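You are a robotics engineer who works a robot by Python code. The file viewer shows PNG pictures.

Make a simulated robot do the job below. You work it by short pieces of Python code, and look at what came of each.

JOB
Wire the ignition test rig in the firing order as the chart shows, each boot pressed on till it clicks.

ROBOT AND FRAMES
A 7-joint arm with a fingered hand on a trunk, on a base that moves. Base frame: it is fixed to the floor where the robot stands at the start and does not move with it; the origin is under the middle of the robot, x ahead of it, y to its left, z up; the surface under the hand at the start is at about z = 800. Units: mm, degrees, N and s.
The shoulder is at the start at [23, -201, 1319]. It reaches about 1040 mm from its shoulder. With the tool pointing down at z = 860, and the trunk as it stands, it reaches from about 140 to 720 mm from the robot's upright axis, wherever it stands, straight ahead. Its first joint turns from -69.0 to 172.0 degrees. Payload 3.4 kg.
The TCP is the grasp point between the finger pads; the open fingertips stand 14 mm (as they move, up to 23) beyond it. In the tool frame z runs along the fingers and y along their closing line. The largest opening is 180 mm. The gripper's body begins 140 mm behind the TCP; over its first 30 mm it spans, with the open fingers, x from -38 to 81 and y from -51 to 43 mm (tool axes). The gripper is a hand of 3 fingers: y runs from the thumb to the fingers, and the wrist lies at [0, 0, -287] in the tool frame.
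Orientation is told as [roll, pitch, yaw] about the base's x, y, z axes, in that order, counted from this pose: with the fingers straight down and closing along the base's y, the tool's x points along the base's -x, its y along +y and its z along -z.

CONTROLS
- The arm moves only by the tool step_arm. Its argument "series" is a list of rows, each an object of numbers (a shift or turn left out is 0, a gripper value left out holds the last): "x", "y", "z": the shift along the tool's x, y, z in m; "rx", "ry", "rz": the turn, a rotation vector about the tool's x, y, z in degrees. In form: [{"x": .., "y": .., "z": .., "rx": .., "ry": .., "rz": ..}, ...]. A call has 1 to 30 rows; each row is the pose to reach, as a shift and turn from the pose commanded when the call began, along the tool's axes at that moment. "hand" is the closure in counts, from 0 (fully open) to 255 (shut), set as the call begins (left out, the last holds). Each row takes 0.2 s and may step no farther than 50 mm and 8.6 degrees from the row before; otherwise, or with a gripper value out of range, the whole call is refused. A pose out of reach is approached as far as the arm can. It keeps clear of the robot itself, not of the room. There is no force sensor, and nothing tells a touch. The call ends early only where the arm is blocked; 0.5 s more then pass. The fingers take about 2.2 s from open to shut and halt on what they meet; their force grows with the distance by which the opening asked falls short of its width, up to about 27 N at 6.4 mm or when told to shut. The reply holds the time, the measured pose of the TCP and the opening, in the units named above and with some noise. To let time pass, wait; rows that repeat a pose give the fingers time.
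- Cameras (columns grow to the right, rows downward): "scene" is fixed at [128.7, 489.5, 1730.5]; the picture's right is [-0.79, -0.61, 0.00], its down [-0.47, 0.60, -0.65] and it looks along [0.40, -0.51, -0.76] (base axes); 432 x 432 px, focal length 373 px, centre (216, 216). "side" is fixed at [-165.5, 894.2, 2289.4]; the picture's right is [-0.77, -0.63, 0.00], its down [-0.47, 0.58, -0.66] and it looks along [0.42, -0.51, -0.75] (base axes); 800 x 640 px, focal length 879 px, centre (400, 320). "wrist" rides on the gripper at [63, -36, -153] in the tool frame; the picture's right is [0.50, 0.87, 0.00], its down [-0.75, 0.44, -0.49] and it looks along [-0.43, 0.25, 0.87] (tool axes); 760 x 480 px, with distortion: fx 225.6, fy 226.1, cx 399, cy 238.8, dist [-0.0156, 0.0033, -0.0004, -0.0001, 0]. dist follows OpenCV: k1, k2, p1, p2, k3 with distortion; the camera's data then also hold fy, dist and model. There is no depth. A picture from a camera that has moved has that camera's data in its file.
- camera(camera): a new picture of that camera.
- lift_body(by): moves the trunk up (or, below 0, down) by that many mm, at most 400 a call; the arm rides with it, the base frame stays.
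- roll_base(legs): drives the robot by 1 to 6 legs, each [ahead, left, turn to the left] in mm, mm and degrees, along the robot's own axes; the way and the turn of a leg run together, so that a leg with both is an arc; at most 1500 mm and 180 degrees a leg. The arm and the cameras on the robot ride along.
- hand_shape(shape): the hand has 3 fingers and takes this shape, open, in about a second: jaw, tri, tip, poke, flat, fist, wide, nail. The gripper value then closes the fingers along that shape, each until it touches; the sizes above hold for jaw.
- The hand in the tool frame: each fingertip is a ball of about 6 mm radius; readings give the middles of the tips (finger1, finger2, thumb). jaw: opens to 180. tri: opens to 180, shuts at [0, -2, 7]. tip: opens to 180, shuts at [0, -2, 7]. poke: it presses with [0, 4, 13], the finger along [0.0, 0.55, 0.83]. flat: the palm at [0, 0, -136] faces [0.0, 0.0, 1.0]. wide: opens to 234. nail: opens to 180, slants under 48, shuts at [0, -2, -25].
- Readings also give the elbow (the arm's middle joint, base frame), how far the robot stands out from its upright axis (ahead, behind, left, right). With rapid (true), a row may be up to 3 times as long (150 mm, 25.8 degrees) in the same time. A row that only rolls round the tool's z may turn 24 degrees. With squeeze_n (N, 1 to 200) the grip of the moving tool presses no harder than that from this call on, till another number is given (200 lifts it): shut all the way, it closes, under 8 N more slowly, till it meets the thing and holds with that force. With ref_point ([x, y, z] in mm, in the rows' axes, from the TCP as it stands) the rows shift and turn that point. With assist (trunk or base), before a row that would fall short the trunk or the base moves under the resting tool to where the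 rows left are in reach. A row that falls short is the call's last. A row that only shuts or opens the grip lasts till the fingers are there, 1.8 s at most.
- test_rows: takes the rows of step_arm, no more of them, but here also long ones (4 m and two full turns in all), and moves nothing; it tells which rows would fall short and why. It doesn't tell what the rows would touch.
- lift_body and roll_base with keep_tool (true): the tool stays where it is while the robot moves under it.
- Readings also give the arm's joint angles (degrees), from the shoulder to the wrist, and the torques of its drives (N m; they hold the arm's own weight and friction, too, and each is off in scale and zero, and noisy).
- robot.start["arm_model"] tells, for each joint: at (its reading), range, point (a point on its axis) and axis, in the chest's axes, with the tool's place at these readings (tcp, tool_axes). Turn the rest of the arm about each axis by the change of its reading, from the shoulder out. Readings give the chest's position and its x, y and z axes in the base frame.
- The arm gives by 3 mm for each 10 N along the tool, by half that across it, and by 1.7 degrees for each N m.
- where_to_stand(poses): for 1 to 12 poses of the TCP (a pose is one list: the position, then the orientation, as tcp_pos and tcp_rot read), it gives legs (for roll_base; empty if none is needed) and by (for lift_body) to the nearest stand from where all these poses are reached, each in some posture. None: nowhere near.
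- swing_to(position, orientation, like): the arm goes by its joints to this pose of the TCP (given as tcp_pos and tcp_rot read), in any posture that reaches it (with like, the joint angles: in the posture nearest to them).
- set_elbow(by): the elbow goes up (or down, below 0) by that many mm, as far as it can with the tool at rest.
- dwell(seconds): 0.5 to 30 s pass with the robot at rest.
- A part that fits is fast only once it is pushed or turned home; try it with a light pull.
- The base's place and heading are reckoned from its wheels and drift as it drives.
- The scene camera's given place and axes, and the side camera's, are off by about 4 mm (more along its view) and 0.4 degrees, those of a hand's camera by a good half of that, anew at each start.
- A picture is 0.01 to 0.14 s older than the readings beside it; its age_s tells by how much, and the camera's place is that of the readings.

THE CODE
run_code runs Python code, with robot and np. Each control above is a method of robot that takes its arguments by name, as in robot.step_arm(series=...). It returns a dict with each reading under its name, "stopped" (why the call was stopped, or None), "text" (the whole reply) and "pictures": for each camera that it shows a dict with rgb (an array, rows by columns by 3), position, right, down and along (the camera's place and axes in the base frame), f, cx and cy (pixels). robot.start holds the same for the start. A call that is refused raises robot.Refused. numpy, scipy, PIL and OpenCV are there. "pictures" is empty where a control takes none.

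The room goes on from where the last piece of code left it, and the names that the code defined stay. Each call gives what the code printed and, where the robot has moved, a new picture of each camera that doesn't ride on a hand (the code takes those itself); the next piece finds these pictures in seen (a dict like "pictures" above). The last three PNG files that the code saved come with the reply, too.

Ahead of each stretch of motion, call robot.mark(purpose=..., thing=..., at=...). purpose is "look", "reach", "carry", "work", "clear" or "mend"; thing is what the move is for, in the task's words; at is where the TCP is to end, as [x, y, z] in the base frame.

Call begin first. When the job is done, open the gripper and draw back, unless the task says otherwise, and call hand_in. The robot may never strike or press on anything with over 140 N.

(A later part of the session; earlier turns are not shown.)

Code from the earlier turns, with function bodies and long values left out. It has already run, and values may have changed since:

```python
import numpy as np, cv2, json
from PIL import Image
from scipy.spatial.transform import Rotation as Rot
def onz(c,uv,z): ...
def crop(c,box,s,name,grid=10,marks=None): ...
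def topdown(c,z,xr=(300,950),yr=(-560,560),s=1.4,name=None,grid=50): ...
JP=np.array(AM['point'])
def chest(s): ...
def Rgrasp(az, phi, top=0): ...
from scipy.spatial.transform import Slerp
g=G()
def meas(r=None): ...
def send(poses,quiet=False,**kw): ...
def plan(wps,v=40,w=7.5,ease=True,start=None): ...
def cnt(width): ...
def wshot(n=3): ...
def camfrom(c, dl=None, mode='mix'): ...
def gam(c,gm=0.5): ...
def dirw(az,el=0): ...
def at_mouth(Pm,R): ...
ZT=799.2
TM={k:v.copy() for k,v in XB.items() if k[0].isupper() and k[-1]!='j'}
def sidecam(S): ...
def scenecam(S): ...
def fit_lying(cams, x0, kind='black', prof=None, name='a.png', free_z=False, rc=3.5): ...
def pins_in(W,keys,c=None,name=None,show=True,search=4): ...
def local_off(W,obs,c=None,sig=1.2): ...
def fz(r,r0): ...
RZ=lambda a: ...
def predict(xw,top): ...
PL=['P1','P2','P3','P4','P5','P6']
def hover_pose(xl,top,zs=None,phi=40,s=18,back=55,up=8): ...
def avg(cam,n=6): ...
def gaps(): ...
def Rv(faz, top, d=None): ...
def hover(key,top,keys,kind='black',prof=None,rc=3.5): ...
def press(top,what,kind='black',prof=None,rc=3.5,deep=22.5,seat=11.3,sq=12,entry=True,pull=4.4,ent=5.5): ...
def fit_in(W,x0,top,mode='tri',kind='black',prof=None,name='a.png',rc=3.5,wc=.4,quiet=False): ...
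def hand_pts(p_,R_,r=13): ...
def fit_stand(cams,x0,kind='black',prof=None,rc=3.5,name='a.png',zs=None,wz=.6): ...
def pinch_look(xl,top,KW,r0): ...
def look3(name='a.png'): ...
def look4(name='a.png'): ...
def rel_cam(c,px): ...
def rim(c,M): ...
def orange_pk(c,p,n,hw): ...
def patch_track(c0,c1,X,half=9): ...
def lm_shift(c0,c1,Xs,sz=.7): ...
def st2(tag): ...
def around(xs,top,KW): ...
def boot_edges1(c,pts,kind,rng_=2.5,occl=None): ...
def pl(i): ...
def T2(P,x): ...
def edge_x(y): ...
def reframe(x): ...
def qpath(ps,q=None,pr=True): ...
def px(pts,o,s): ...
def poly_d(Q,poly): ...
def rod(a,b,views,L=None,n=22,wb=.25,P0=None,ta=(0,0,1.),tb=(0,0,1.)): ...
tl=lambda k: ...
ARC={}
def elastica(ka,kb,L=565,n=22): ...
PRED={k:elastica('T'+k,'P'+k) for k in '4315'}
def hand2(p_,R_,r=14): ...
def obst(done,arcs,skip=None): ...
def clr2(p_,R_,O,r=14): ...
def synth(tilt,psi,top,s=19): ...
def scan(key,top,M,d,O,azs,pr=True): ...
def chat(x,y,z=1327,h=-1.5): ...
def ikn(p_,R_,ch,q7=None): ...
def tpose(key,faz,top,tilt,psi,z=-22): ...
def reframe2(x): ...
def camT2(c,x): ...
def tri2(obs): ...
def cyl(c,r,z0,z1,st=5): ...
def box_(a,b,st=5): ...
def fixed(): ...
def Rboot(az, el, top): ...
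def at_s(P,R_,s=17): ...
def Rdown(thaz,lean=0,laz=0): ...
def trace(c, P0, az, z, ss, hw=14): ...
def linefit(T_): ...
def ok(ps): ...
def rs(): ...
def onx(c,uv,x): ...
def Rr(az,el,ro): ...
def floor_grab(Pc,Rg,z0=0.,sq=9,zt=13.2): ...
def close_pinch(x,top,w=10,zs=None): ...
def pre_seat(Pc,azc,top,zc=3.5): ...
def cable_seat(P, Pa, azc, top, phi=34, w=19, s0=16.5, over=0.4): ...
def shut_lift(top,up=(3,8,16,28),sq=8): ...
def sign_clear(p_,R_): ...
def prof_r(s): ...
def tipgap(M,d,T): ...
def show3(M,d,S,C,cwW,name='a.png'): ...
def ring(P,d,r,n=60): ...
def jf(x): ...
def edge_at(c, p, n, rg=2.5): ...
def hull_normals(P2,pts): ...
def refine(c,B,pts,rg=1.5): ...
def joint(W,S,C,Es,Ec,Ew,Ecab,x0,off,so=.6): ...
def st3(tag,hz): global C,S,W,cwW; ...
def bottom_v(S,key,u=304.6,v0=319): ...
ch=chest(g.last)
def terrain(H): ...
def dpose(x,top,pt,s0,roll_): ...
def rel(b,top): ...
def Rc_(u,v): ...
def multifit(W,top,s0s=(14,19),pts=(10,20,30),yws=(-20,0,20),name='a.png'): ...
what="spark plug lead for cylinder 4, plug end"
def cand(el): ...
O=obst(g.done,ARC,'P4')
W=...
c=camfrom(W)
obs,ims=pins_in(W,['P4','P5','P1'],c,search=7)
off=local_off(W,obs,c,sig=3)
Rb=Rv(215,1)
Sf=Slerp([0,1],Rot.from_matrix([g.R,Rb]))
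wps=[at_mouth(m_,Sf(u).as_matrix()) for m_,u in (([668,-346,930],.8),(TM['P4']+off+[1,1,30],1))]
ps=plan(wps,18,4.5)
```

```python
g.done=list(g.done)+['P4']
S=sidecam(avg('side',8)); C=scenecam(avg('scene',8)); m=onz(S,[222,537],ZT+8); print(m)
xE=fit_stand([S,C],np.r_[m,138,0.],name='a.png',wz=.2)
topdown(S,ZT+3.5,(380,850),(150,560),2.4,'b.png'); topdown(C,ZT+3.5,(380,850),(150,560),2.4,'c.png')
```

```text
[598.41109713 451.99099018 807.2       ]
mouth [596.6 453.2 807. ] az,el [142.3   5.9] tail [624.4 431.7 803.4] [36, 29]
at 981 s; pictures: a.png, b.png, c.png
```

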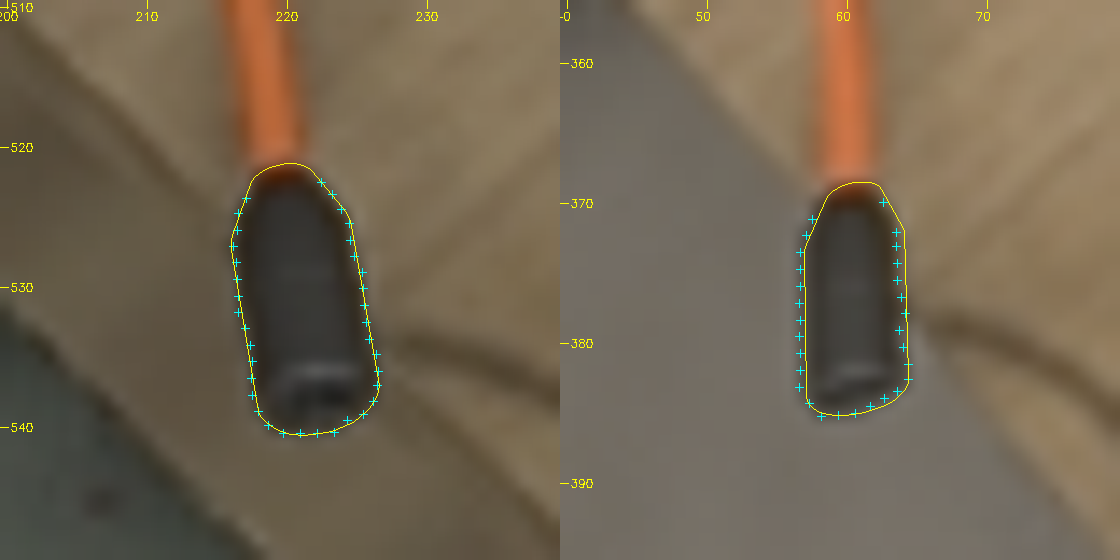

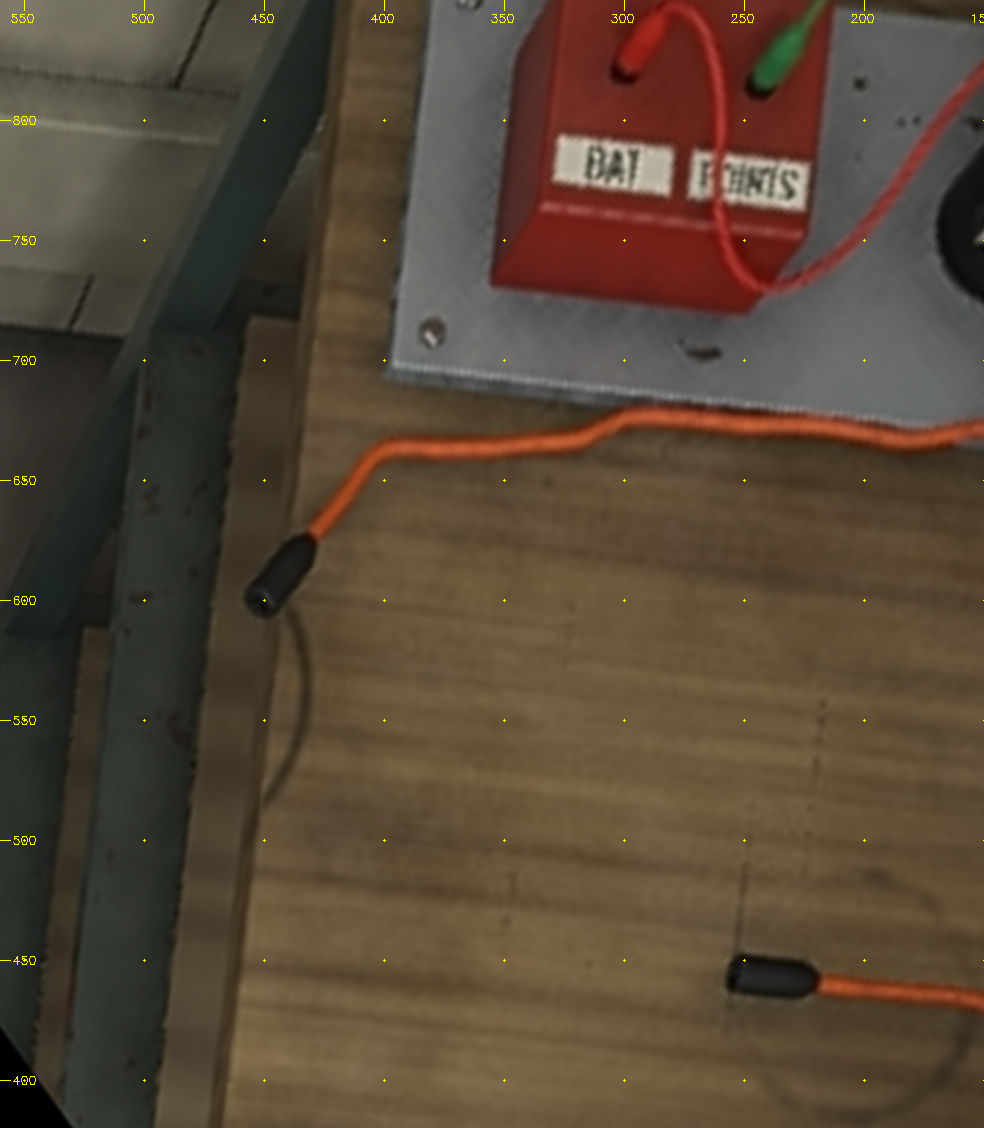

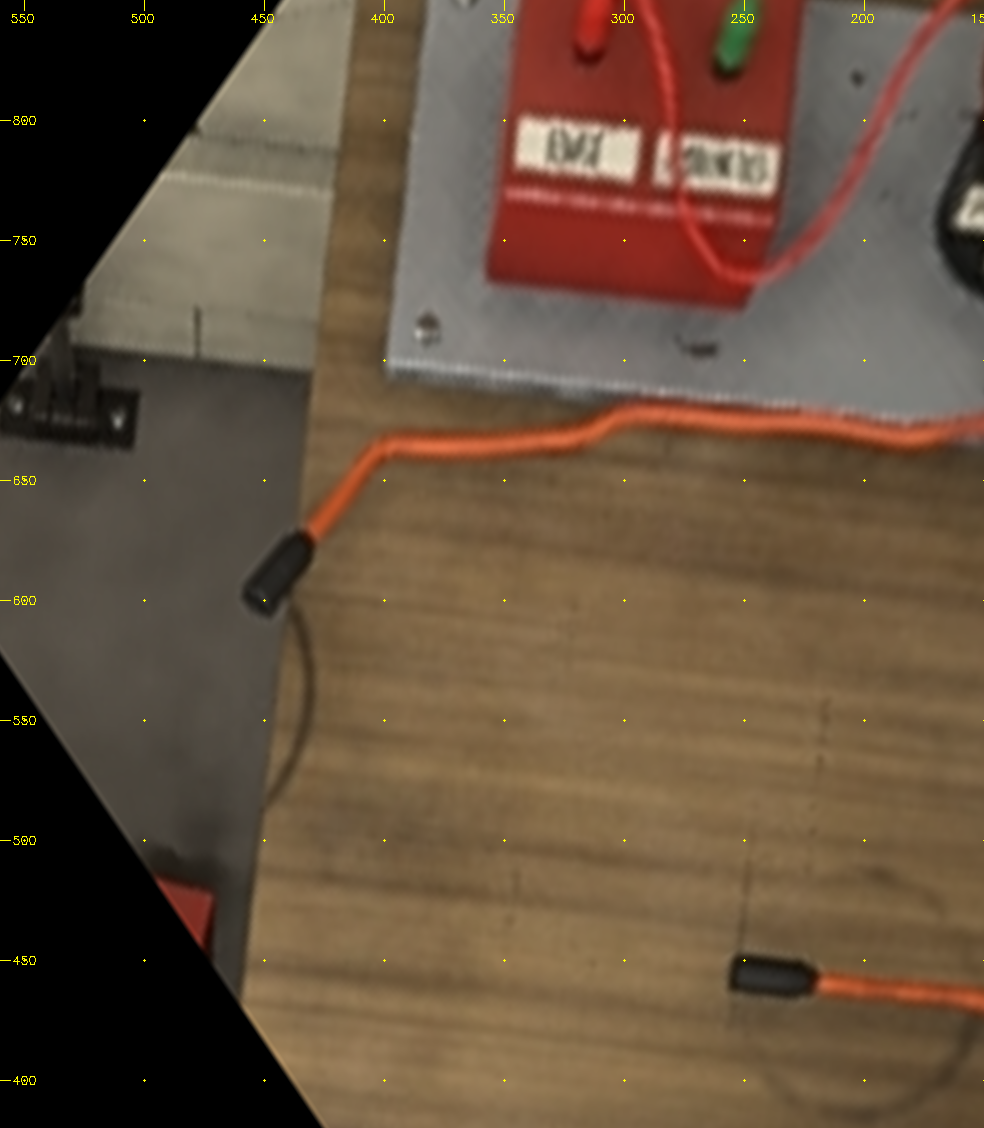

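```python
def yedge(x): return 437-.113*(x-600)
nE=np.array([.113,1,0])/np.hypot(.113,1)
def bench_clr(H):
    out=(H[:,1]-yedge(H[:,0]))*nE[1]; up=H[:,2]-ZT
    dd=np.where((out>0)&(up>0),np.hypot(out,up),np.maximum(out,up)); return dd-H[:,3]
sh=ch[0]+ch[1]@JP[1]
ARC['R']=np.array([tl('BAT')+[0,0,-10],[770,315,930],[740,290,925],[700,265,900],[690,235,895],[705,200,930],[730,175,955],tl('CP')+[0,0,-10]])
OL=obst(g.done,{k:ARC[k] for k in('G','K','R')})
def contacts(p_,R_,M,d):
    rr=np.linspace(22,5,69); out=[]
    for a in(30,150,270):
        T=p_+(np.outer(rr,dirw(a))+[0,0,7])@R_.T; gp,s=tipgap(M,d,T); i=np.argmax(gp<4.9)
        if gp[i]>=4.9: return None
        out.append((rr[i],s[i],T[i]))
    rv=np.array([(o[2]-M)-d*((o[2]-M)@d) for o in out]); ru=rv/np.linalg.norm(rv,axis=1)[:,None]; a=np.cross(d,ru[0]); an=np.sort(np.degrees(np.arctan2(ru@a,ru@ru[0]))%360*(np.arange(3)>0))
    return np.array([o[0] for o in out]),np.array([o[1] for o in out]),np.diff(np.r_[an,360])
def gsearch(xb,top,clr,azs,phis,psis,s0s,ro=17,OO=None,dzs=(0,1.5,3),n=8):
    M,d=xb[:3],dirw(xb[3],xb[4]); res=[]
    for az in azs:
      for phi in phis:
        for psi in psis:
          R_=Rgrasp(az,phi,top)@RZ(psi)
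          for s0 in s0s:
            for dz in dzs:
                p_=M-d*s0+[0,0,dz]-R_[:,2]*7; rch=np.linalg.norm(p_-287*R_[:,2]-sh)
                if rch>738: continue
                c1=min(clr(hand_pts(p_,R_,ro)).min(),clr(hand_pts(p_,R_,13)).min())
                if c1<-1.2: continue
                ct=contacts(p_,R_,M,d)
                if ct is None or ct[0].max()>ro+1 or ct[1].min()<3 or ct[1].max()>28: continue
                res.append((round(ct[2].max()),az,phi,psi,s0,dz,round(c1,1),round(rch),ct[0].round(1).tolist(),ct[1].round().tolist(),p_,R_))
    res.sort(key=lambda r:r[0])
    for r in res[:n]: print(r[:10],clr2(r[10],r[11],OO,ro)[:2] if OO else '')
    return res
for pull in(0,15,25):
    xb=np.r_[xE[:3]+nE*pull,140,2.]; xb[2]=ZT+(6.5 if pull==0 else 3); print('pull',pull)
    res=gsearch(xb,0,bench_clr,(112,120,128,136),(45,52,60),(-35,-25,-15,0,15,25,35),(13,17),OO=OL,n=5)
```

```text
pull 0
pull 15
pull 25
at 981 s; pictures: none, as the robot has not moved
```

```python
print(sh)
for pull in(0,15,30,45):
    xb=np.r_[xE[:3]+nE*pull,140,2.]; xb[2]=ZT+(6.5 if pull==0 else 3); M,d=xb[:3],dirw(xb[3],xb[4])
    for az,phi,psi in((120,52,25),(120,52,-25),(120,60,-15),(120,60,0),(112,52,-15),(112,52,15)):
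        R_=Rgrasp(az,phi,0)@RZ(psi); p_=M-d*15+[0,0,1.5]-R_[:,2]*7; H=hand_pts(p_,R_,17); c=bench_clr(H); ct=contacts(p_,R_,M,d)
        print(pull,az,phi,psi,round(np.linalg.norm(p_-287*R_[:,2]-sh)),[round(c[H[:,4]==i].min(),1) for i in range(3)],None if ct is None else [v.round().tolist() for v in ct])
print(g.last['text'])
```

```text
[  70.08791676   58.40827867 1302.88487482]
0 120 52 25 719 [np.float64(-8.8), np.float64(0.6), np.float64(21.3)] [[21.0, 13.0, 14.0], [32.0, 11.0, 7.0], [131.0, 132.0, 97.0]]
0 120 52 -25 719 [np.float64(11.3), np.float64(-8.8), np.float64(15.3)] [[14.0, 15.0, 20.0], [21.0, 21.0, -2.0], [157.0, 103.0, 100.0]]
0 120 60 -15 706 [np.float64(8.3), np.float64(-4.5), np.float64(16.6)] [[15.0, 14.0, 21.0], [23.0, 20.0, -4.0], [164.0, 110.0, 86.0]]
0 120 60 0 706 [np.float64(1.7), np.float64(-2.8), np.float64(19.0)] [[18.0, 13.0, 20.0], [28.0, 16.0, -1.0], [160.0, 126.0, 74.0]]
0 112 52 -15 696 [np.float64(4.1), np.float64(-6.9), np.float64(18.2)] [[17.0, 14.0, 19.0], [26.0, 17.0, -1.0], [157.0, 121.0, 82.0]]
0 112 52 15 696 [np.float64(-6.9), np.float64(-1.2), np.float64(21.3)] [[22.0, 14.0, 14.0], [33.0, 11.0, 7.0], [134.0, 134.0, 92.0]]
15 120 52 25 727 [np.float64(-4.5), np.float64(-0.2), np.float64(32.8)] [[21.0, 13.0, 14.0], [32.0, 11.0, 7.0], [131.0, 132.0, 97.0]]
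15 120 52 -25 727 [np.float64(23.1), np.float64(-12.3), np.float64(25.0)] [[14.0, 15.0, 20.0], [21.0, 21.0, -2.0], [157.0, 103.0, 100.0]]
15 120 60 -15 714 [np.float64(19.9), np.float64(-7.6), np.float64(27.5)] [[15.0, 14.0, 21.0], [23.0, 20.0, -4.0], [164.0, 110.0, 86.0]]
15 120 60 0 714 [np.float64(13.0), np.float64(-5.2), np.float64(30.4)] [[18.0, 13.0, 20.0], [28.0, 16.0, -1.0], [160.0, 126.0, 74.0]]
15 112 52 -15 703 [np.float64(15.1), np.float64(-10.4), np.float64(28.7)] [[17.0, 14.0, 19.0], [26.0, 17.0, -1.0], [157.0, 121.0, 82.0]]
15 112 52 15 703 [np.float64(-2.7), np.float64(-2.9), np.float64(32.5)] [[22.0, 14.0, 14.0], [33.0, 11.0, 7.0], [134.0, 134.0, 92.0]]
30 120 52 25 733 [np.float64(6.4), np.float64(6.5), np.float64(47.2)] [[21.0, 13.0, 14.0], [32.0, 11.0, 7.0], [131.0, 132.0, 97.0]]
30 120 52 -25 733 [np.float64(37.6), np.float64(-10.3), np.float64(38.4)] [[14.0, 15.0, 20.0], [21.0, 21.0, -2.0], [157.0, 103.0, 100.0]]
30 120 60 -15 722 [np.float64(34.4), np.float64(-4.1), np.float64(41.8)] [[15.0, 14.0, 21.0], [23.0, 20.0, -4.0], [164.0, 110.0, 86.0]]
30 120 60 0 722 [np.float64(27.1), np.float64(-0.7), np.float64(44.8)] [[18.0, 13.0, 20.0], [28.0, 16.0, -1.0], [160.0, 126.0, 74.0]]
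30 112 52 -15 710 [np.float64(29.1), np.float64(-7.9), np.float64(42.8)] [[17.0, 14.0, 19.0], [26.0, 17.0, -1.0], [157.0, 121.0, 82.0]]
30 112 52 15 710 [np.float64(8.2), np.float64(3.1), np.float64(46.8)] [[22.0, 14.0, 14.0], [33.0, 11.0, 7.0], [134.0, 134.0, 92.0]]
45 120 52 25 740 [np.float64(17.4), np.float64(16.0), np.float64(61.8)] [[21.0, 13.0, 14.0], [32.0, 11.0, 7.0], [131.0, 132.0, 97.0]]
45 120 52 -25 740 [np.float64(52.3), np.float64(-3.8), np.float64(51.8)] [[14.0, 15.0, 20.0], [21.0, 21.0, -2.0], [157.0, 103.0, 100.0]]
45 120 60 -15 729 [np.float64(49.2), np.float64(3.2), np.float64(56.3)] [[15.0, 14.0, 21.0], [23.0, 20.0, -4.0], [164.0, 110.0, 86.0]]
45 120 60 0 729 [np.float64(41.7), np.float64(7.7), np.float64(59.4)] [[18.0, 13.0, 20.0], [28.0, 16.0, -1.0], [160.0, 126.0, 74.0]]
45 112 52 -15 717 [np.float64(43.6), np.float64(-1.3), np.float64(57.0)] [[17.0, 14.0, 19.0], [26.0, 17.0, -1.0], [157.0, 121.0, 82.0]]
45 112 52 15 717 [np.float64(19.1), np.float64(12.6), np.float64(61.4)] [[22.0, 14.0, 14.0], [33.0, 11.0, 7.0], [134.0, 134.0, 92.0]]
t: 980.4
tcp_pos: [693.6, -348.8, 892.6]
tcp_rot: [-20.1, -12.8, 65.4]
gripper_width: 16.1
shape: tri
fingertips: [[9.9, 5.5, 5.3], [-11.6, 6.0, 6.0], [-0.3, -11.2, 6.7]]
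joint angles: [86.0, 63.6, -112.7, 52.5, -62.1, 46.2, 2.6]
joint torques: [25.48, 1.03, 10.19, 0.48, 2.03, -0.53, 0.1]
elbow: [241.9, -286.0, 1279.5]
joints allow a turn about the tool's z of: [180.0, -170.0]
trunk travel left (down, up): [-413.0, 130.0]
robot x, y, heading: [55.6, 259.1, -3.3]
stands out: [708.0, 281.0, 261.0, 704.0]
chest position: [62.6, 247.6, 1304.7]
chest axes: [[0.9981, -0.0599, -0.0153], [0.06, 0.9982, 0.0077], [0.0148, -0.0086, 0.9999]]
at 981 s; pictures: none, as the robot has not moved
```

```python
sh0=sh.copy(); sh=sh0-[0,0,110]
def gs2(xb,top,clr,azs,phis,psis,s0s,ro=17,OO=None,dzs=(0,1.5,3),dls=(0,),n=6,cmin=-1.2):
    M,d=xb[:3],dirw(xb[3],xb[4]); res=[]; la=dirw(xb[3]-90)
    for az in azs:
      for phi in phis:
        for psi in psis:
          R_=Rgrasp(az,phi,top)@RZ(psi); H0=np.vstack([hand_pts(np.zeros(3),R_,ro),hand_pts(np.zeros(3),R_,13)])
          for s0 in s0s:
            for dz in dzs:
              for dl in dls:
                p_=M-d*s0+[0,0,dz]+la*dl-R_[:,2]*7; rch=np.linalg.norm(p_-287*R_[:,2]-sh)
                if rch>738: continue
                H=H0.copy(); H[:,:3]+=p_; c1=clr(H).min()
                if c1<cmin: continue
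                ct=contacts(p_,R_,M,d)
                if ct is None or ct[0].max()>ro+1.5 or ct[1].min()<3 or ct[1].max()>28: continue
                res.append((round(ct[2].max()),az,phi,psi,s0,dz,dl,round(c1,1),round(rch),ct[0].round(1).tolist(),ct[1].round().tolist(),p_,R_))
    res.sort(key=lambda r:r[0])
    for r in res[:n]: print(r[:11],clr2(r[11],r[12],OO,ro)[:2] if OO else '')
    return res
for pull in(0,15,28):
    xb=np.r_[xE[:3]+nE*pull,140,2.]; xb[2]=ZT+(6.5 if pull==0 else 3); print('pull',pull)
    res=gs2(xb,0,bench_clr,(122,130,138),(38,45,52),(0,10,20,30),(10,13,17),OO=OL,dzs=(0,2,4),dls=(-2,0,2),n=5)
```

```text
pull 0
(165, 122, 45, 10, 10, 4, 2, np.float64(-1.2), 702, [17.5, 15.2, 10.8], [22.0, 9.0, 3.0]) [(23.5, 'aR', 'p', 924), (47.2, 'aG', 'p', 962)]
(166, 130, 45, 10, 13, 4, 0, np.float64(-0.1), 729, [18.0, 13.2, 12.2], [24.0, 14.0, 5.0]) [(16.0, 'aR', 'p', 925), (33.8, 'aG', 'p', 962)]
(169, 130, 45, 10, 13, 4, 2, np.float64(-0.1), 731, [15.5, 15.2, 11.2], [22.0, 14.0, 5.0]) [(16.0, 'aR', 'p', 925), (33.7, 'aG', 'p', 962)]
(169, 130, 45, 10, 17, 4, 2, np.float64(-0.3), 733, [15.5, 15.2, 11.2], [26.0, 18.0, 9.0]) [(13.6, 'aR', 'p', 925), (30.1, 'aG', 'p', 962)]
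(171, 122, 52, 10, 13, 4, 2, np.float64(-0.1), 693, [18.2, 15.0, 11.8], [26.0, 12.0, 5.0]) [(46.0, 'aR', 'p', 922), (70.7, 'BAT', 'p', 906)]
pull 15
(146, 130, 52, 30, 13, 0, 2, np.float64(-0.2), 725, [18.2, 15.0, 14.0], [27.0, 10.0, 5.0]) [(45.2, 'aR', 'p', 927), (59.1, 'BAT', 'p', 906)]
(154, 130, 52, 20, 13, 2, 2, np.float64(-1.1), 724, [17.8, 14.8, 13.8], [26.0, 12.0, 3.0]) [(46.5, 'aR', 'p', 927), (60.1, 'BAT', 'p', 906)]
(165, 130, 45, 20, 10, 4, 2, np.float64(-0.1), 736, [17.8, 14.8, 10.5], [22.0, 9.0, 3.0]) [(21.3, 'aR', 'p', 926), (40.5, 'BAT', 'p', 906)]
(165, 130, 45, 20, 13, 4, 2, np.float64(-0.2), 738, [17.8, 14.8, 10.5], [25.0, 12.0, 6.0]) [(19.1, 'aR', 'p', 926), (38.4, 'BAT', 'p', 906)]
pull 28
(133, 122, 38, 20, 10, 0, 0, np.float64(-1.1), 727, [17.2, 13.0, 14.5], [22.0, 7.0, 3.0]) [(-0.6, 'aR', 'p', 924), (26.6, 'aG', 'p', 937)]
(140, 122, 38, 20, 10, 2, 2, np.float64(1.4), 728, [17.2, 15.2, 11.2], [21.0, 7.0, 5.0]) [(0.9, 'aR', 'p', 924), (26.9, 'aG', 'p', 941)]
(140, 122, 38, 20, 13, 2, 2, np.float64(0.5), 729, [17.2, 15.2, 11.2], [24.0, 10.0, 8.0]) [(-0.8, 'aR', 'p', 924), (24.1, 'aG', 'p', 941)]
(142, 122, 38, 20, 10, 0, 2, np.float64(-0.3), 728, [15.2, 15.0, 13.0], [20.0, 7.0, 4.0]) [(-0.9, 'aR', 'p', 924), (26.2, 'aG', 'p', 937)]
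(144, 122, 45, 20, 10, 2, 2, np.float64(3.5), 716, [18.5, 15.0, 12.0], [23.0, 7.0, 3.0]) [(29.3, 'aR', 'p', 925), (51.9, 'BAT', 'p', 906)]
at 981 s; pictures: none, as the robot has not moved
```

```python
R_=g.RA; p_=g.pA-[0,0,g.n0-.5]; h=dirw(210)
xx=xE.copy(); xx[2]=ZT+7; c0=xE[:3]-dirw(xE[3])*17; xx[:3]=c0+dirw(127)*17; xx[3]=127
ph,Rg,pg=hover_pose(xx,0,phi=47,s=17,back=45,up=16); print(ph.round(),np.degrees(Rot.from_matrix(R_.T@Rg).as_rotvec()).round())
Sf=Slerp([0,1],Rot.from_matrix([R_,Rg]))
wps=[(p_+h*7+[0,0,20],R_),(p_+h*42+[0,0,50],Sf(.03).as_matrix()),([560,-280,975],Sf(.2).as_matrix()),([520,60,990],Sf(.6).as_matrix()),([585,330,975],Sf(.92).as_matrix()),(ph+[0,0,100],Rg)]
ps=plan(wps,42,8,start=(p_,R_)); O=obst(g.done,{**ARC,'D':PRED['4']},'P4'); print(len(ps),[clr2(*a,O,r=20)[0][:2] for a in ps]); qp=qpath(ps); print(ok(ps))
```

```text
[629. 418. 868.] [  -9.  -75. -129.]
24 [(9.6, 'aD'), (10.3, 'aC'), (28.9, 'aD'), (54.7, 'aD'), (87.6, 'aD'), (105.1, 'aD'), (121.8, 'aD'), (133.8, 'aD'), (128.3, 'aD'), (124.6, 'aD'), (118.9, 'aD'), (112.2, 'aD'), (111.5, 'aD'), (121.4, 'aD'), (119.0, 'aK'), (93.3, 'aK'), (83.8, 'aK'), (91.8, 'aK'), (78.2, 'aK'), (79.5, 'aK'), (91.8, 'aR'), (97.4, 'aR'), (103.0, 'aR'), (106.7, 'aR')]
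[[  87   64 -113   53  -62   47    2    0]
 [  92   87 -108   80  -62   54  -22    0]
 [  91   87 -108   94  -56   54  -41    0]
 [  88   74 -108  102  -53   52  -54    0]
 [  85   50 -105   93  -50   56  -69    0]
 [  82   18 -102   61  -44   71  -92    0]] [  80   -2 -104   31  -41   83 -106    0]
True
at 981 s; pictures: scene, side
```

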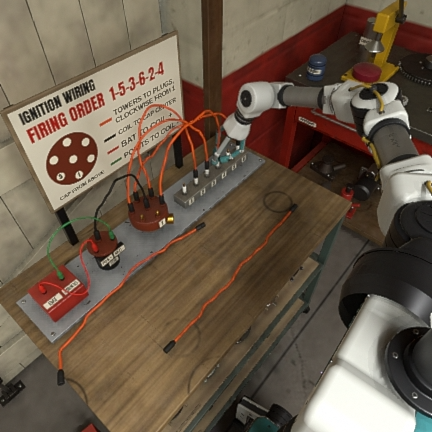

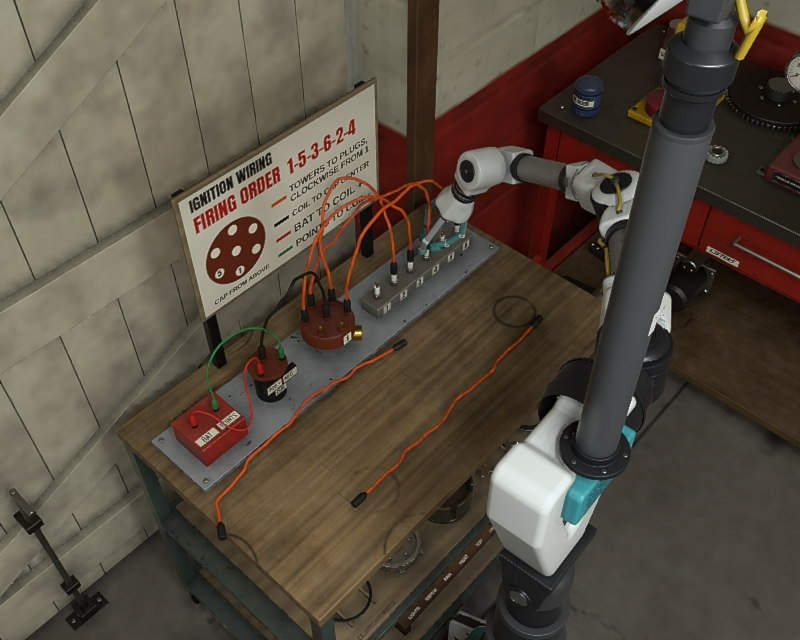

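```python
robot.mark(purpose="clear",thing=what,at=[560,-280,975])
send([(p_,R_),(p_,R_)],hand=cnt(32),squeeze_n=8,quiet=True); send(ps[:6],quiet=True)
what="spark plug lead for cylinder 1, cap end"
robot.mark(purpose="reach",thing=what,at=list(pg.round())); send(ps[6:],hand=cnt(26))
S1=sidecam(avg('side',8)); C1=scenecam(avg('scene',8))
if not g.last['stopped']:
    g.last=robot.lift_body(by=-100); print(g.last['text']); W=rs(); ch=chest(g.last); sh=ch[0]+ch[1]@JP[1]; print(sh,g.p)
    W=wshot(4); cw=camfrom(W); Image.fromarray(gam(W,.85)['rgb']).save('b.png'); xE2=fit_stand([cw,S],xE,name='a.png',wz=.3)
crop(gam(S1,.8),(280,160,480,345),5,'c.png',grid=10)
```

```text
t 989.0 pos [627.6 417.  968.8] err [-0.9 -1.2  1.2] rot [-0.  -0.1 -0.2] w 25.4 stop None
  q [81.1, 0.4, -104.1, 35.0, -41.0, 81.8, -104.9] tau [30.24, -1.79, 6.78, 1.32, 1.34, -0.11, 0.1] elbow [447.0, 61.3, 1234.6] tips [[16.9, 9.9, 6.4], [-16.7, 9.8, 6.4], [0.1, -19.2, 8.0]] chest [64.3, 255.8, 1304.7]
t: 991.1
tcp_pos: [626.6, 416.2, 868.0]
tcp_rot: [-42.8, 0.1, -143.1]
gripper_width: 25.4
shape: tri
fingertips: [[16.9, 9.9, 6.4], [-16.7, 9.8, 6.4], [0.1, -19.2, 8.0]]
joint angles: [78.0, 2.5, -86.0, 39.4, -59.6, 84.6, -98.9]
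joint torques: [30.18, -3.69, 7.08, 2.8, 1.61, -0.04, 0.04]
elbow: [454.7, 50.5, 1106.6]
trunk travel left (down, up): [-313.0, 230.0]
robot x, y, heading: [55.7, 259.1, -3.3]
stands out: [766.0, 282.0, 261.0, 269.0]
chest position: [79.1, 255.2, 1205.8]
chest axes: [[0.9961, -0.0598, -0.0651], [0.0601, 0.9982, 0.0019], [0.0649, -0.0058, 0.9979]]
[  84.72704195   59.70852602 1205.80058058] [626.67811715 417.2070051  868.69207078]
mouth [593.4 453.8 808.6] az,el [142.3   1.1] tail [621.3 432.3 807.9] [38, 36]
at 991 s; pictures: scene, side, b.png, a.png, c.png
```

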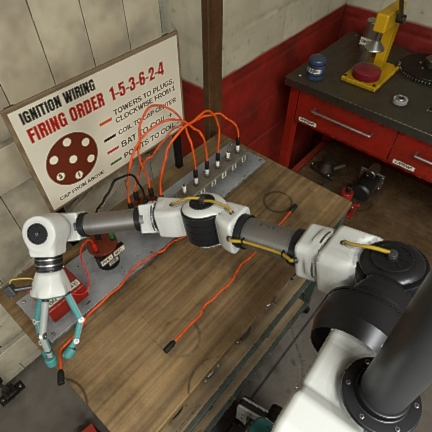

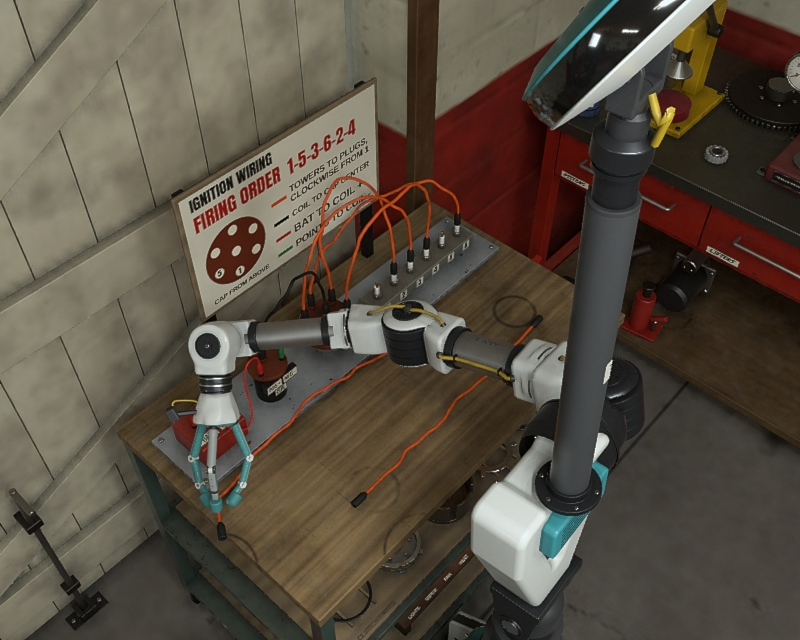

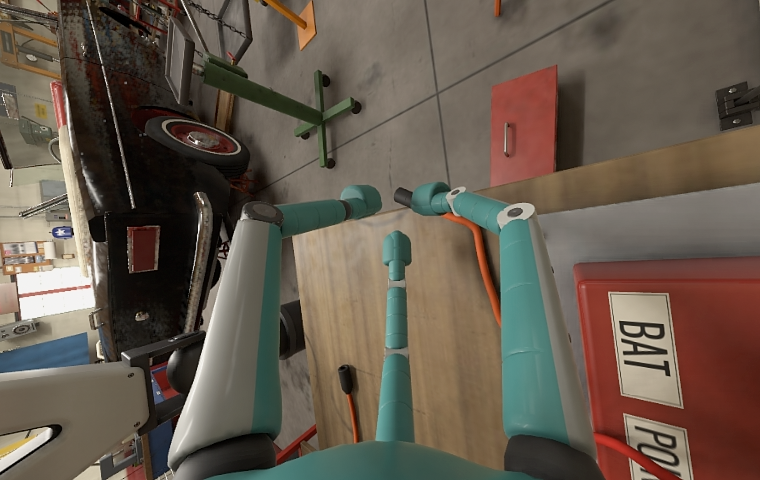

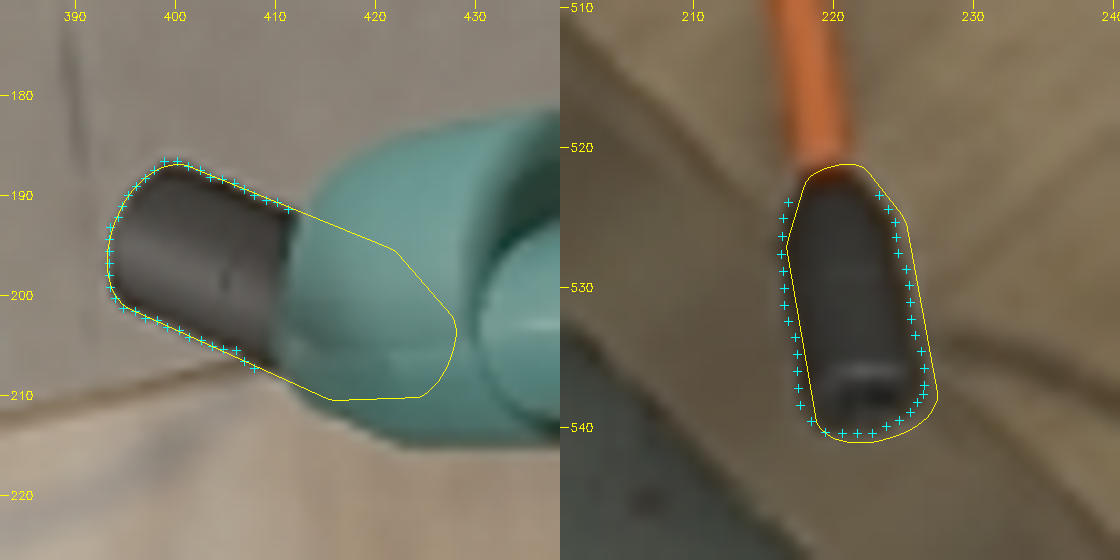

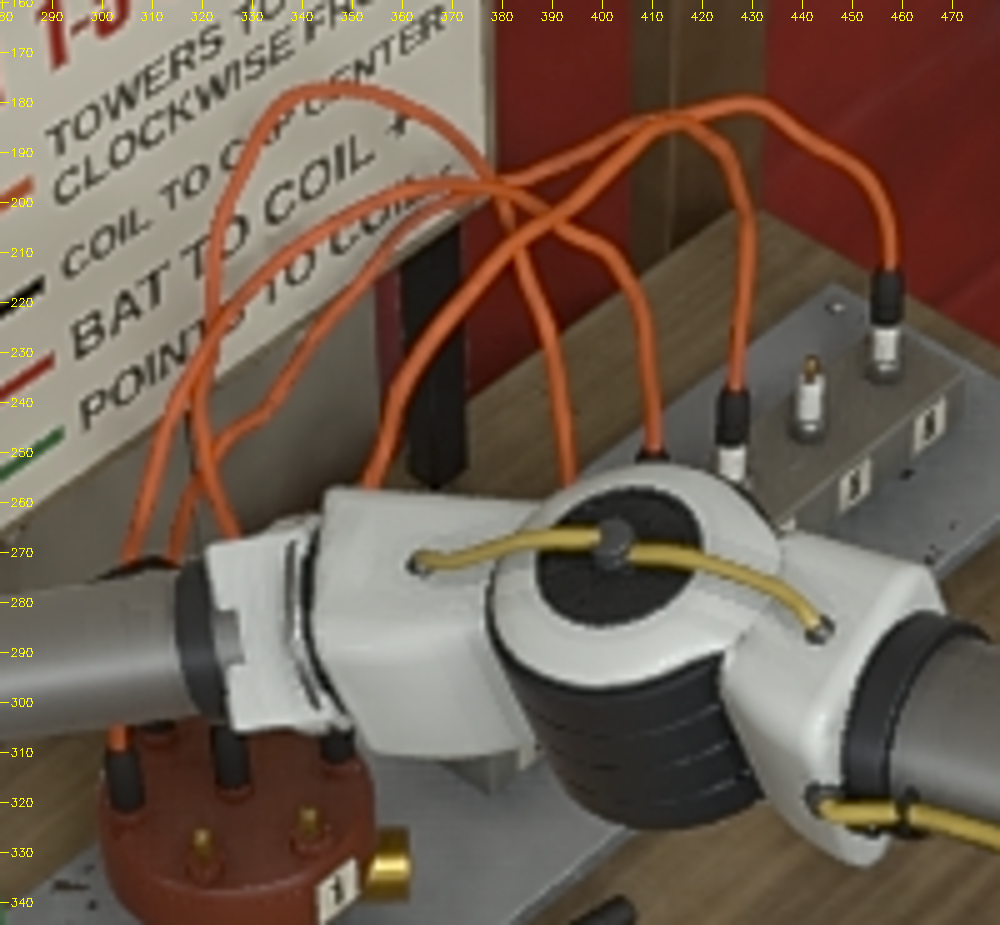

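```python
xE2=fit_lying([cw],xE2,name=None)
# bench edge in this view
pts=[]
for u in(320,335,350,365,380,392):
    v0=np.interp(u,[295,400],[231,209]); col=cw['rgb'][int(v0)-8:int(v0)+9,u].astype(float); y=col[:,0]-col[:,2]; i=np.argmax(np.diff(y)); pts.append(onz(cw,[u,int(v0)-8+i+.5],ZT))
pts=np.array(pts); print((pts[:,1]-yedge(pts[:,0])).round(1),pts[:,0].round())
res=gs2(xE2,0,bench_clr,(128,134,140),(42,47),(0,6,12),(11,13,15),OO=OL,dzs=(1,2,3,4,5),dls=(-1,0,1,2),n=10,cmin=-.6)
```

```text
mouth [592.7 454.6 807.1] az,el [139.2   0.2] tail [619.4 431.6 807. ] [38]
[1.4 2.2 2.9 2.4 4.2 3.3] [437. 473. 504. 532. 557. 575.]
(146, 134, 42, 12, 13, 2, -1, np.float64(-0.1), 735, [17.0, 12.0, 14.5], [22.0, 14.0, 4.0]) [(5.0, 'aR', 'p', 926), (22.2, 'aG', 'p', 955)]
(146, 134, 42, 12, 15, 2, -1, np.float64(-0.4), 736, [17.0, 12.0, 14.5], [24.0, 16.0, 6.0]) [(3.8, 'aR', 'p', 926), (20.5, 'aG', 'p', 955)]
(147, 134, 42, 12, 13, 2, 0, np.float64(-0.1), 735, [16.0, 13.2, 14.0], [21.0, 15.0, 4.0]) [(5.1, 'aR', 'p', 926), (22.2, 'aG', 'p', 955)]
(147, 134, 42, 12, 15, 2, 0, np.float64(-0.1), 736, [16.0, 13.2, 14.0], [23.0, 17.0, 6.0]) [(3.8, 'aR', 'p', 926), (20.5, 'aG', 'p', 955)]
(148, 128, 42, 12, 11, 2, 2, np.float64(-0.1), 716, [15.0, 15.0, 12.8], [20.0, 11.0, 3.0]) [(8.2, 'aR', 'p', 924), (28.7, 'aG', 'p', 955)]
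(149, 134, 42, 12, 13, 2, 1, np.float64(-0.1), 736, [15.0, 14.2, 13.8], [21.0, 15.0, 4.0]) [(5.0, 'aR', 'p', 926), (22.3, 'aG', 'p', 955)]
(149, 134, 42, 12, 15, 2, 1, np.float64(-0.1), 737, [15.0, 14.2, 13.8], [23.0, 17.0, 6.0]) [(3.8, 'aR', 'p', 926), (20.5, 'aG', 'p', 955)]
(150, 128, 47, 12, 13, 2, 1, np.float64(-0.2), 705, [16.5, 14.0, 14.0], [23.0, 14.0, 4.0]) [(27.2, 'aR', 'p', 925), (47.7, 'aG', 'p', 962)]
(150, 134, 47, 12, 15, 2, -1, np.float64(0.3), 724, [17.5, 12.0, 15.5], [25.0, 17.0, 4.0]) [(24.3, 'aR', 'p', 926), (42.5, 'aG', 'p', 962)]
(151, 134, 42, 12, 13, 2, 2, np.float64(-0.1), 737, [14.0, 15.2, 13.0], [20.0, 15.0, 5.0]) [(5.0, 'aR', 'p', 926), (22.3, 'aG', 'p', 955)]
at 991 s; pictures: none, as the robot has not moved
```

```python
def yedge(x): return 440-.108*(x-600)
res=gs2(xE2,0,bench_clr,(128,132,136,140),(42,46,50),(10,14,18,22,26),(11,13,15),OO=OL,dzs=(0,1,2,3),dls=(-1,0,1,2),n=12,cmin=-.6)
```

```text
(148, 136, 50, 14, 15, 1, 2, np.float64(-0.1), 725, [14.0, 15.0, 16.0], [23.0, 17.0, 3.0]) [(35.6, 'aR', 'p', 927), (49.7, 'BAT', 'p', 906)]
(149, 140, 50, 18, 15, 1, 2, np.float64(-0.1), 737, [14.0, 15.0, 16.0], [23.0, 18.0, 3.0]) [(35.7, 'aR', 'p', 928), (47.3, 'BAT', 'p', 906)]
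(150, 136, 46, 10, 15, 2, -1, np.float64(-0.3), 732, [17.0, 12.2, 15.5], [24.0, 17.0, 4.0]) [(20.0, 'aR', 'p', 927), (37.9, 'BAT', 'p', 906)]
(152, 132, 46, 10, 13, 2, 1, np.float64(-0.2), 720, [15.2, 14.2, 14.5], [21.0, 15.0, 3.0]) [(21.9, 'aR', 'p', 925), (40.5, 'aG', 'p', 962)]
(152, 136, 46, 10, 15, 2, 0, np.float64(-0.2), 733, [15.8, 13.2, 15.2], [23.0, 18.0, 4.0]) [(20.0, 'aR', 'p', 927), (37.5, 'BAT', 'p', 906)]
(152, 136, 46, 14, 13, 2, 1, np.float64(0.0), 733, [15.2, 14.0, 14.5], [21.0, 15.0, 3.0]) [(21.3, 'aR', 'p', 927), (38.6, 'BAT', 'p', 906)]
(153, 132, 46, 10, 13, 2, 2, np.float64(-0.2), 721, [14.2, 15.2, 13.8], [21.0, 15.0, 4.0]) [(21.9, 'aR', 'p', 926), (40.5, 'aG', 'p', 962)]
(153, 132, 46, 10, 15, 2, 2, np.float64(-0.2), 722, [14.2, 15.2, 13.8], [23.0, 17.0, 6.0]) [(20.6, 'aR', 'p', 926), (38.7, 'aG', 'p', 962)]
(153, 136, 46, 10, 15, 2, 1, np.float64(-0.2), 734, [14.8, 14.2, 14.8], [22.0, 18.0, 5.0]) [(20.0, 'aR', 'p', 927), (37.1, 'BAT', 'p', 906)]
(154, 136, 46, 10, 13, 2, 2, np.float64(-0.2), 734, [13.8, 15.2, 14.2], [20.0, 16.0, 3.0]) [(21.3, 'aR', 'p', 927), (38.3, 'BAT', 'p', 906)]
(154, 136, 46, 10, 15, 2, 2, np.float64(-0.2), 735, [13.8, 15.2, 14.2], [22.0, 18.0, 5.0]) [(20.0, 'aR', 'p', 927), (36.8, 'BAT', 'p', 906)]
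(154, 136, 46, 14, 13, 2, 2, np.float64(0.6), 734, [14.2, 15.2, 13.8], [21.0, 15.0, 4.0]) [(21.3, 'aR', 'p', 927), (38.3, 'BAT', 'p', 906)]
at 991 s; pictures: none, as the robot has not moved
```

```python
Rg=Rgrasp(134,46,0)@RZ(12); M,d=xE2[:3],dirw(xE2[3],xE2[4]); e=(W['tp']-W['cp'])/2
pg=M-d*15+[0,0,2.3]+dirw(xE2[3]-90)*.5-Rg[:,2]*7-e
Sf=Slerp([0,1],Rot.from_matrix([g.R,Rg])); d0=g.p-pg
ps=[(pg+d0*[a**1.7,a**1.7,a],Sf(1-a*a).as_matrix()) for a in (.8,.52,.26,.09,0)]; r0=g.last; print([clr2(*a,OL,17)[0][:3] for a in ps]); qpath(ps)
if ok(ps):
    send(ps,hand=cnt(25)); x=pinch_look(xE2,0,{},r0); pm,Rm=meas(); print(contacts((pm+g.p)/2,Rm,x[:3],dirw(x[3],x[4])))
```

```text
[(38.3, 'aR', 'p'), (34.5, 'aR', 'p'), (28.7, 'aR', 'p'), (24.5, 'aR', 'p'), (20.9, 'aR', 'p')]
[[  77    0  -87   36  -59   86  -98    0]
 [  76   -3  -88   31  -59   88  -98    0]
 [  76   -5  -89   27  -59   88  -98    0]
 [  75   -6  -89   25  -59   89  -99    0]
 [  75   -7  -89   24  -59   89 -100    0]] [  75   -7  -89   24  -59   89 -100    0]
t 992.7 pos [608.8 440.3 815.3] err [ 1.  -1.9  0.5] rot [-0.1  0.   0.2] w 24.8 stop None
  q [74.6, -7.2, -89.2, 23.6, -58.9, 89.0, -99.9] tau [27.41, -5.9, 4.62, 2.57, 0.7, -0.29, 0.0] elbow [442.9, 114.2, 1082.6] tips [[16.9, 9.9, 6.4], [-17.7, 6.6, 7.0], [0.1, -19.3, 7.2]] chest [78.6, 255.5, 1205.9]
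mouth [589.8 452.9 808. ] az,el [145.8   0.9] tail [619.  433.  807.4] [58]
F [ 1.7 -1.8  6. ] err [ 1.  -1.9  0.5] in tool [ -7.2  -9.1  19.8  44.5 -20.2] tips: s [29.8 15.2  4.2] side [-14.7  16.8  -6.2] up [-4.1 -2.2 16.2] z [ 2.3  9.2 24. ]
(array([15.75, 14.75, 13.25]), array([26.91088271, 17.45979682,  8.29772831]), array([153.46577345, 123.40909692,  83.12512963]))
at 993 s; pictures: scene, side, a.png, b.png
```

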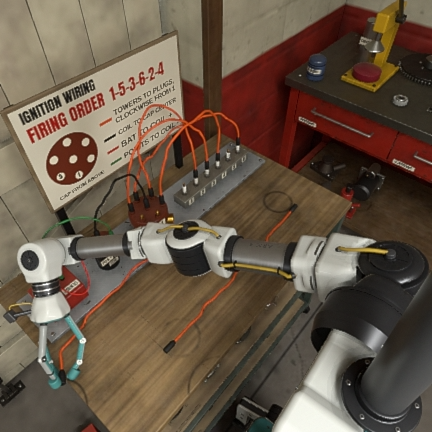

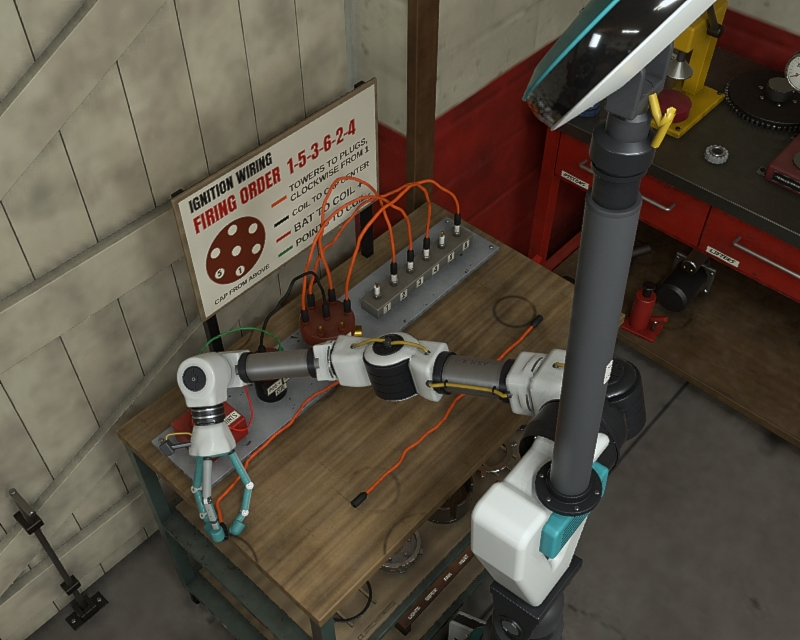

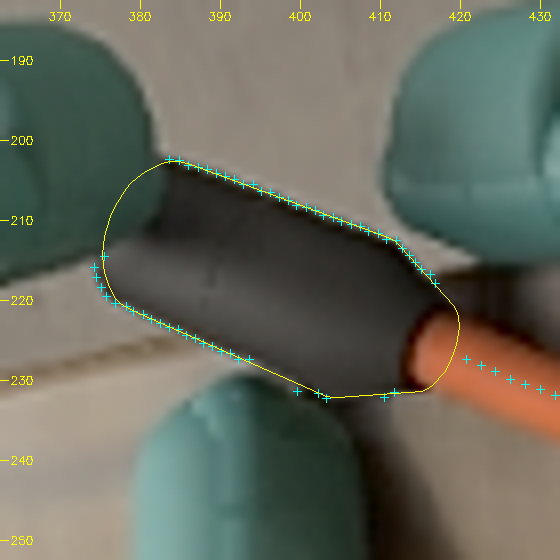

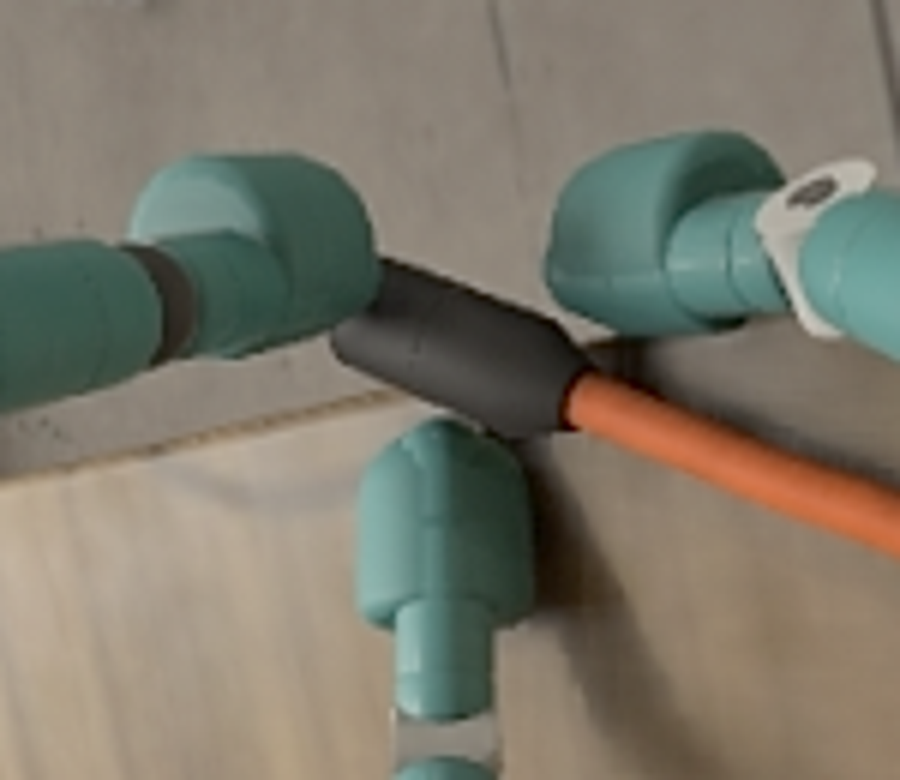

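```python
p0,Rg=g.p.copy(),g.R; m=dirw(140); r1=g.last
send([(p0+m*3+nE*.5,Rg)],quiet=True); p1=g.p.copy()
send([(p1-[0,0,z],Rg) for z in (.3,.7,1,1.2,1.2,1.2)],hand=cnt(8),squeeze_n=4); pm,Rm=meas(); print('F',fz(g.last,r0).round(1),'tipz',((pm+np.array(g.last['fingertips'])@Rm.T)[:,2]-ZT).round(1))
robot.mark(purpose="carry",thing=what,at=[684,-22,925])
send([(p1+nE*a+[0,0,z],Rg) for a,z in((1.5,0),(6,1.5),(14,3),(22,3.5),(26,3.5))])
W=wshot(3); fit_in(W,predict(np.r_[x[:3]+nE*26+[0,0,3],x[3:]],0),0,'tri',name='a.png'); print(gaps(),meas()[1]@g.d); rel(g.bx,0); crop(gam(W,.7),(320,150,490,290),6,'b.png',grid=10)
```

```text
t 995.1 pos [606.7 442.5 813.6] err [ 1.2 -2.1  0. ] rot [-0.1  0.   0.2] w 15.5 stop None
  q [74.5, -7.4, -89.2, 23.8, -59.0, 88.7, -99.7] tau [27.33, -5.45, 4.73, 2.54, 0.52, -0.4, 0.06] elbow [440.3, 114.8, 1085.2] tips [[10.9, 5.7, 7.6], [-12.9, 4.8, 7.1], [0.2, -12.7, 7.4]] chest [78.7, 255.6, 1206.7]
F [ 1.3 -1.7  6.3] tipz [ 3.5  7.9 17.7]
t 997.2 pos [609.3 470.5 815.6] err [ 0.9  0.  -2.7] rot [-0.1 -0.1  0.2] w 16.1 stop None
  q [74.9, -14.1, -89.8, 13.6, -58.2, 90.5, -102.5] tau [29.69, -5.4, 4.63, 2.78, 1.53, -0.01, 0.09] elbow [435.8, 162.3, 1091.4] tips [[11.5, 7.5, 7.5], [-12.2, 5.4, 6.7], [0.1, -12.2, 6.9]] chest [78.6, 255.8, 1206.3]
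mouth [-2.37 -6.11 18.87] pitch,yaw [37.3 -7.4] n 45 6 rms 0.18 s [18.9 15.3  6.1] dist [12.2 12.  12.2] under [28. -1.]
[153. 106. 101.] [-0.69069817  0.7088738  -0.14294742]
s [18.9 15.3  6.1] up [-2.8 -2.9 12.2] side [-11.9  11.7  -0.5]
at 998 s; pictures: scene, side, a.png, b.png
```

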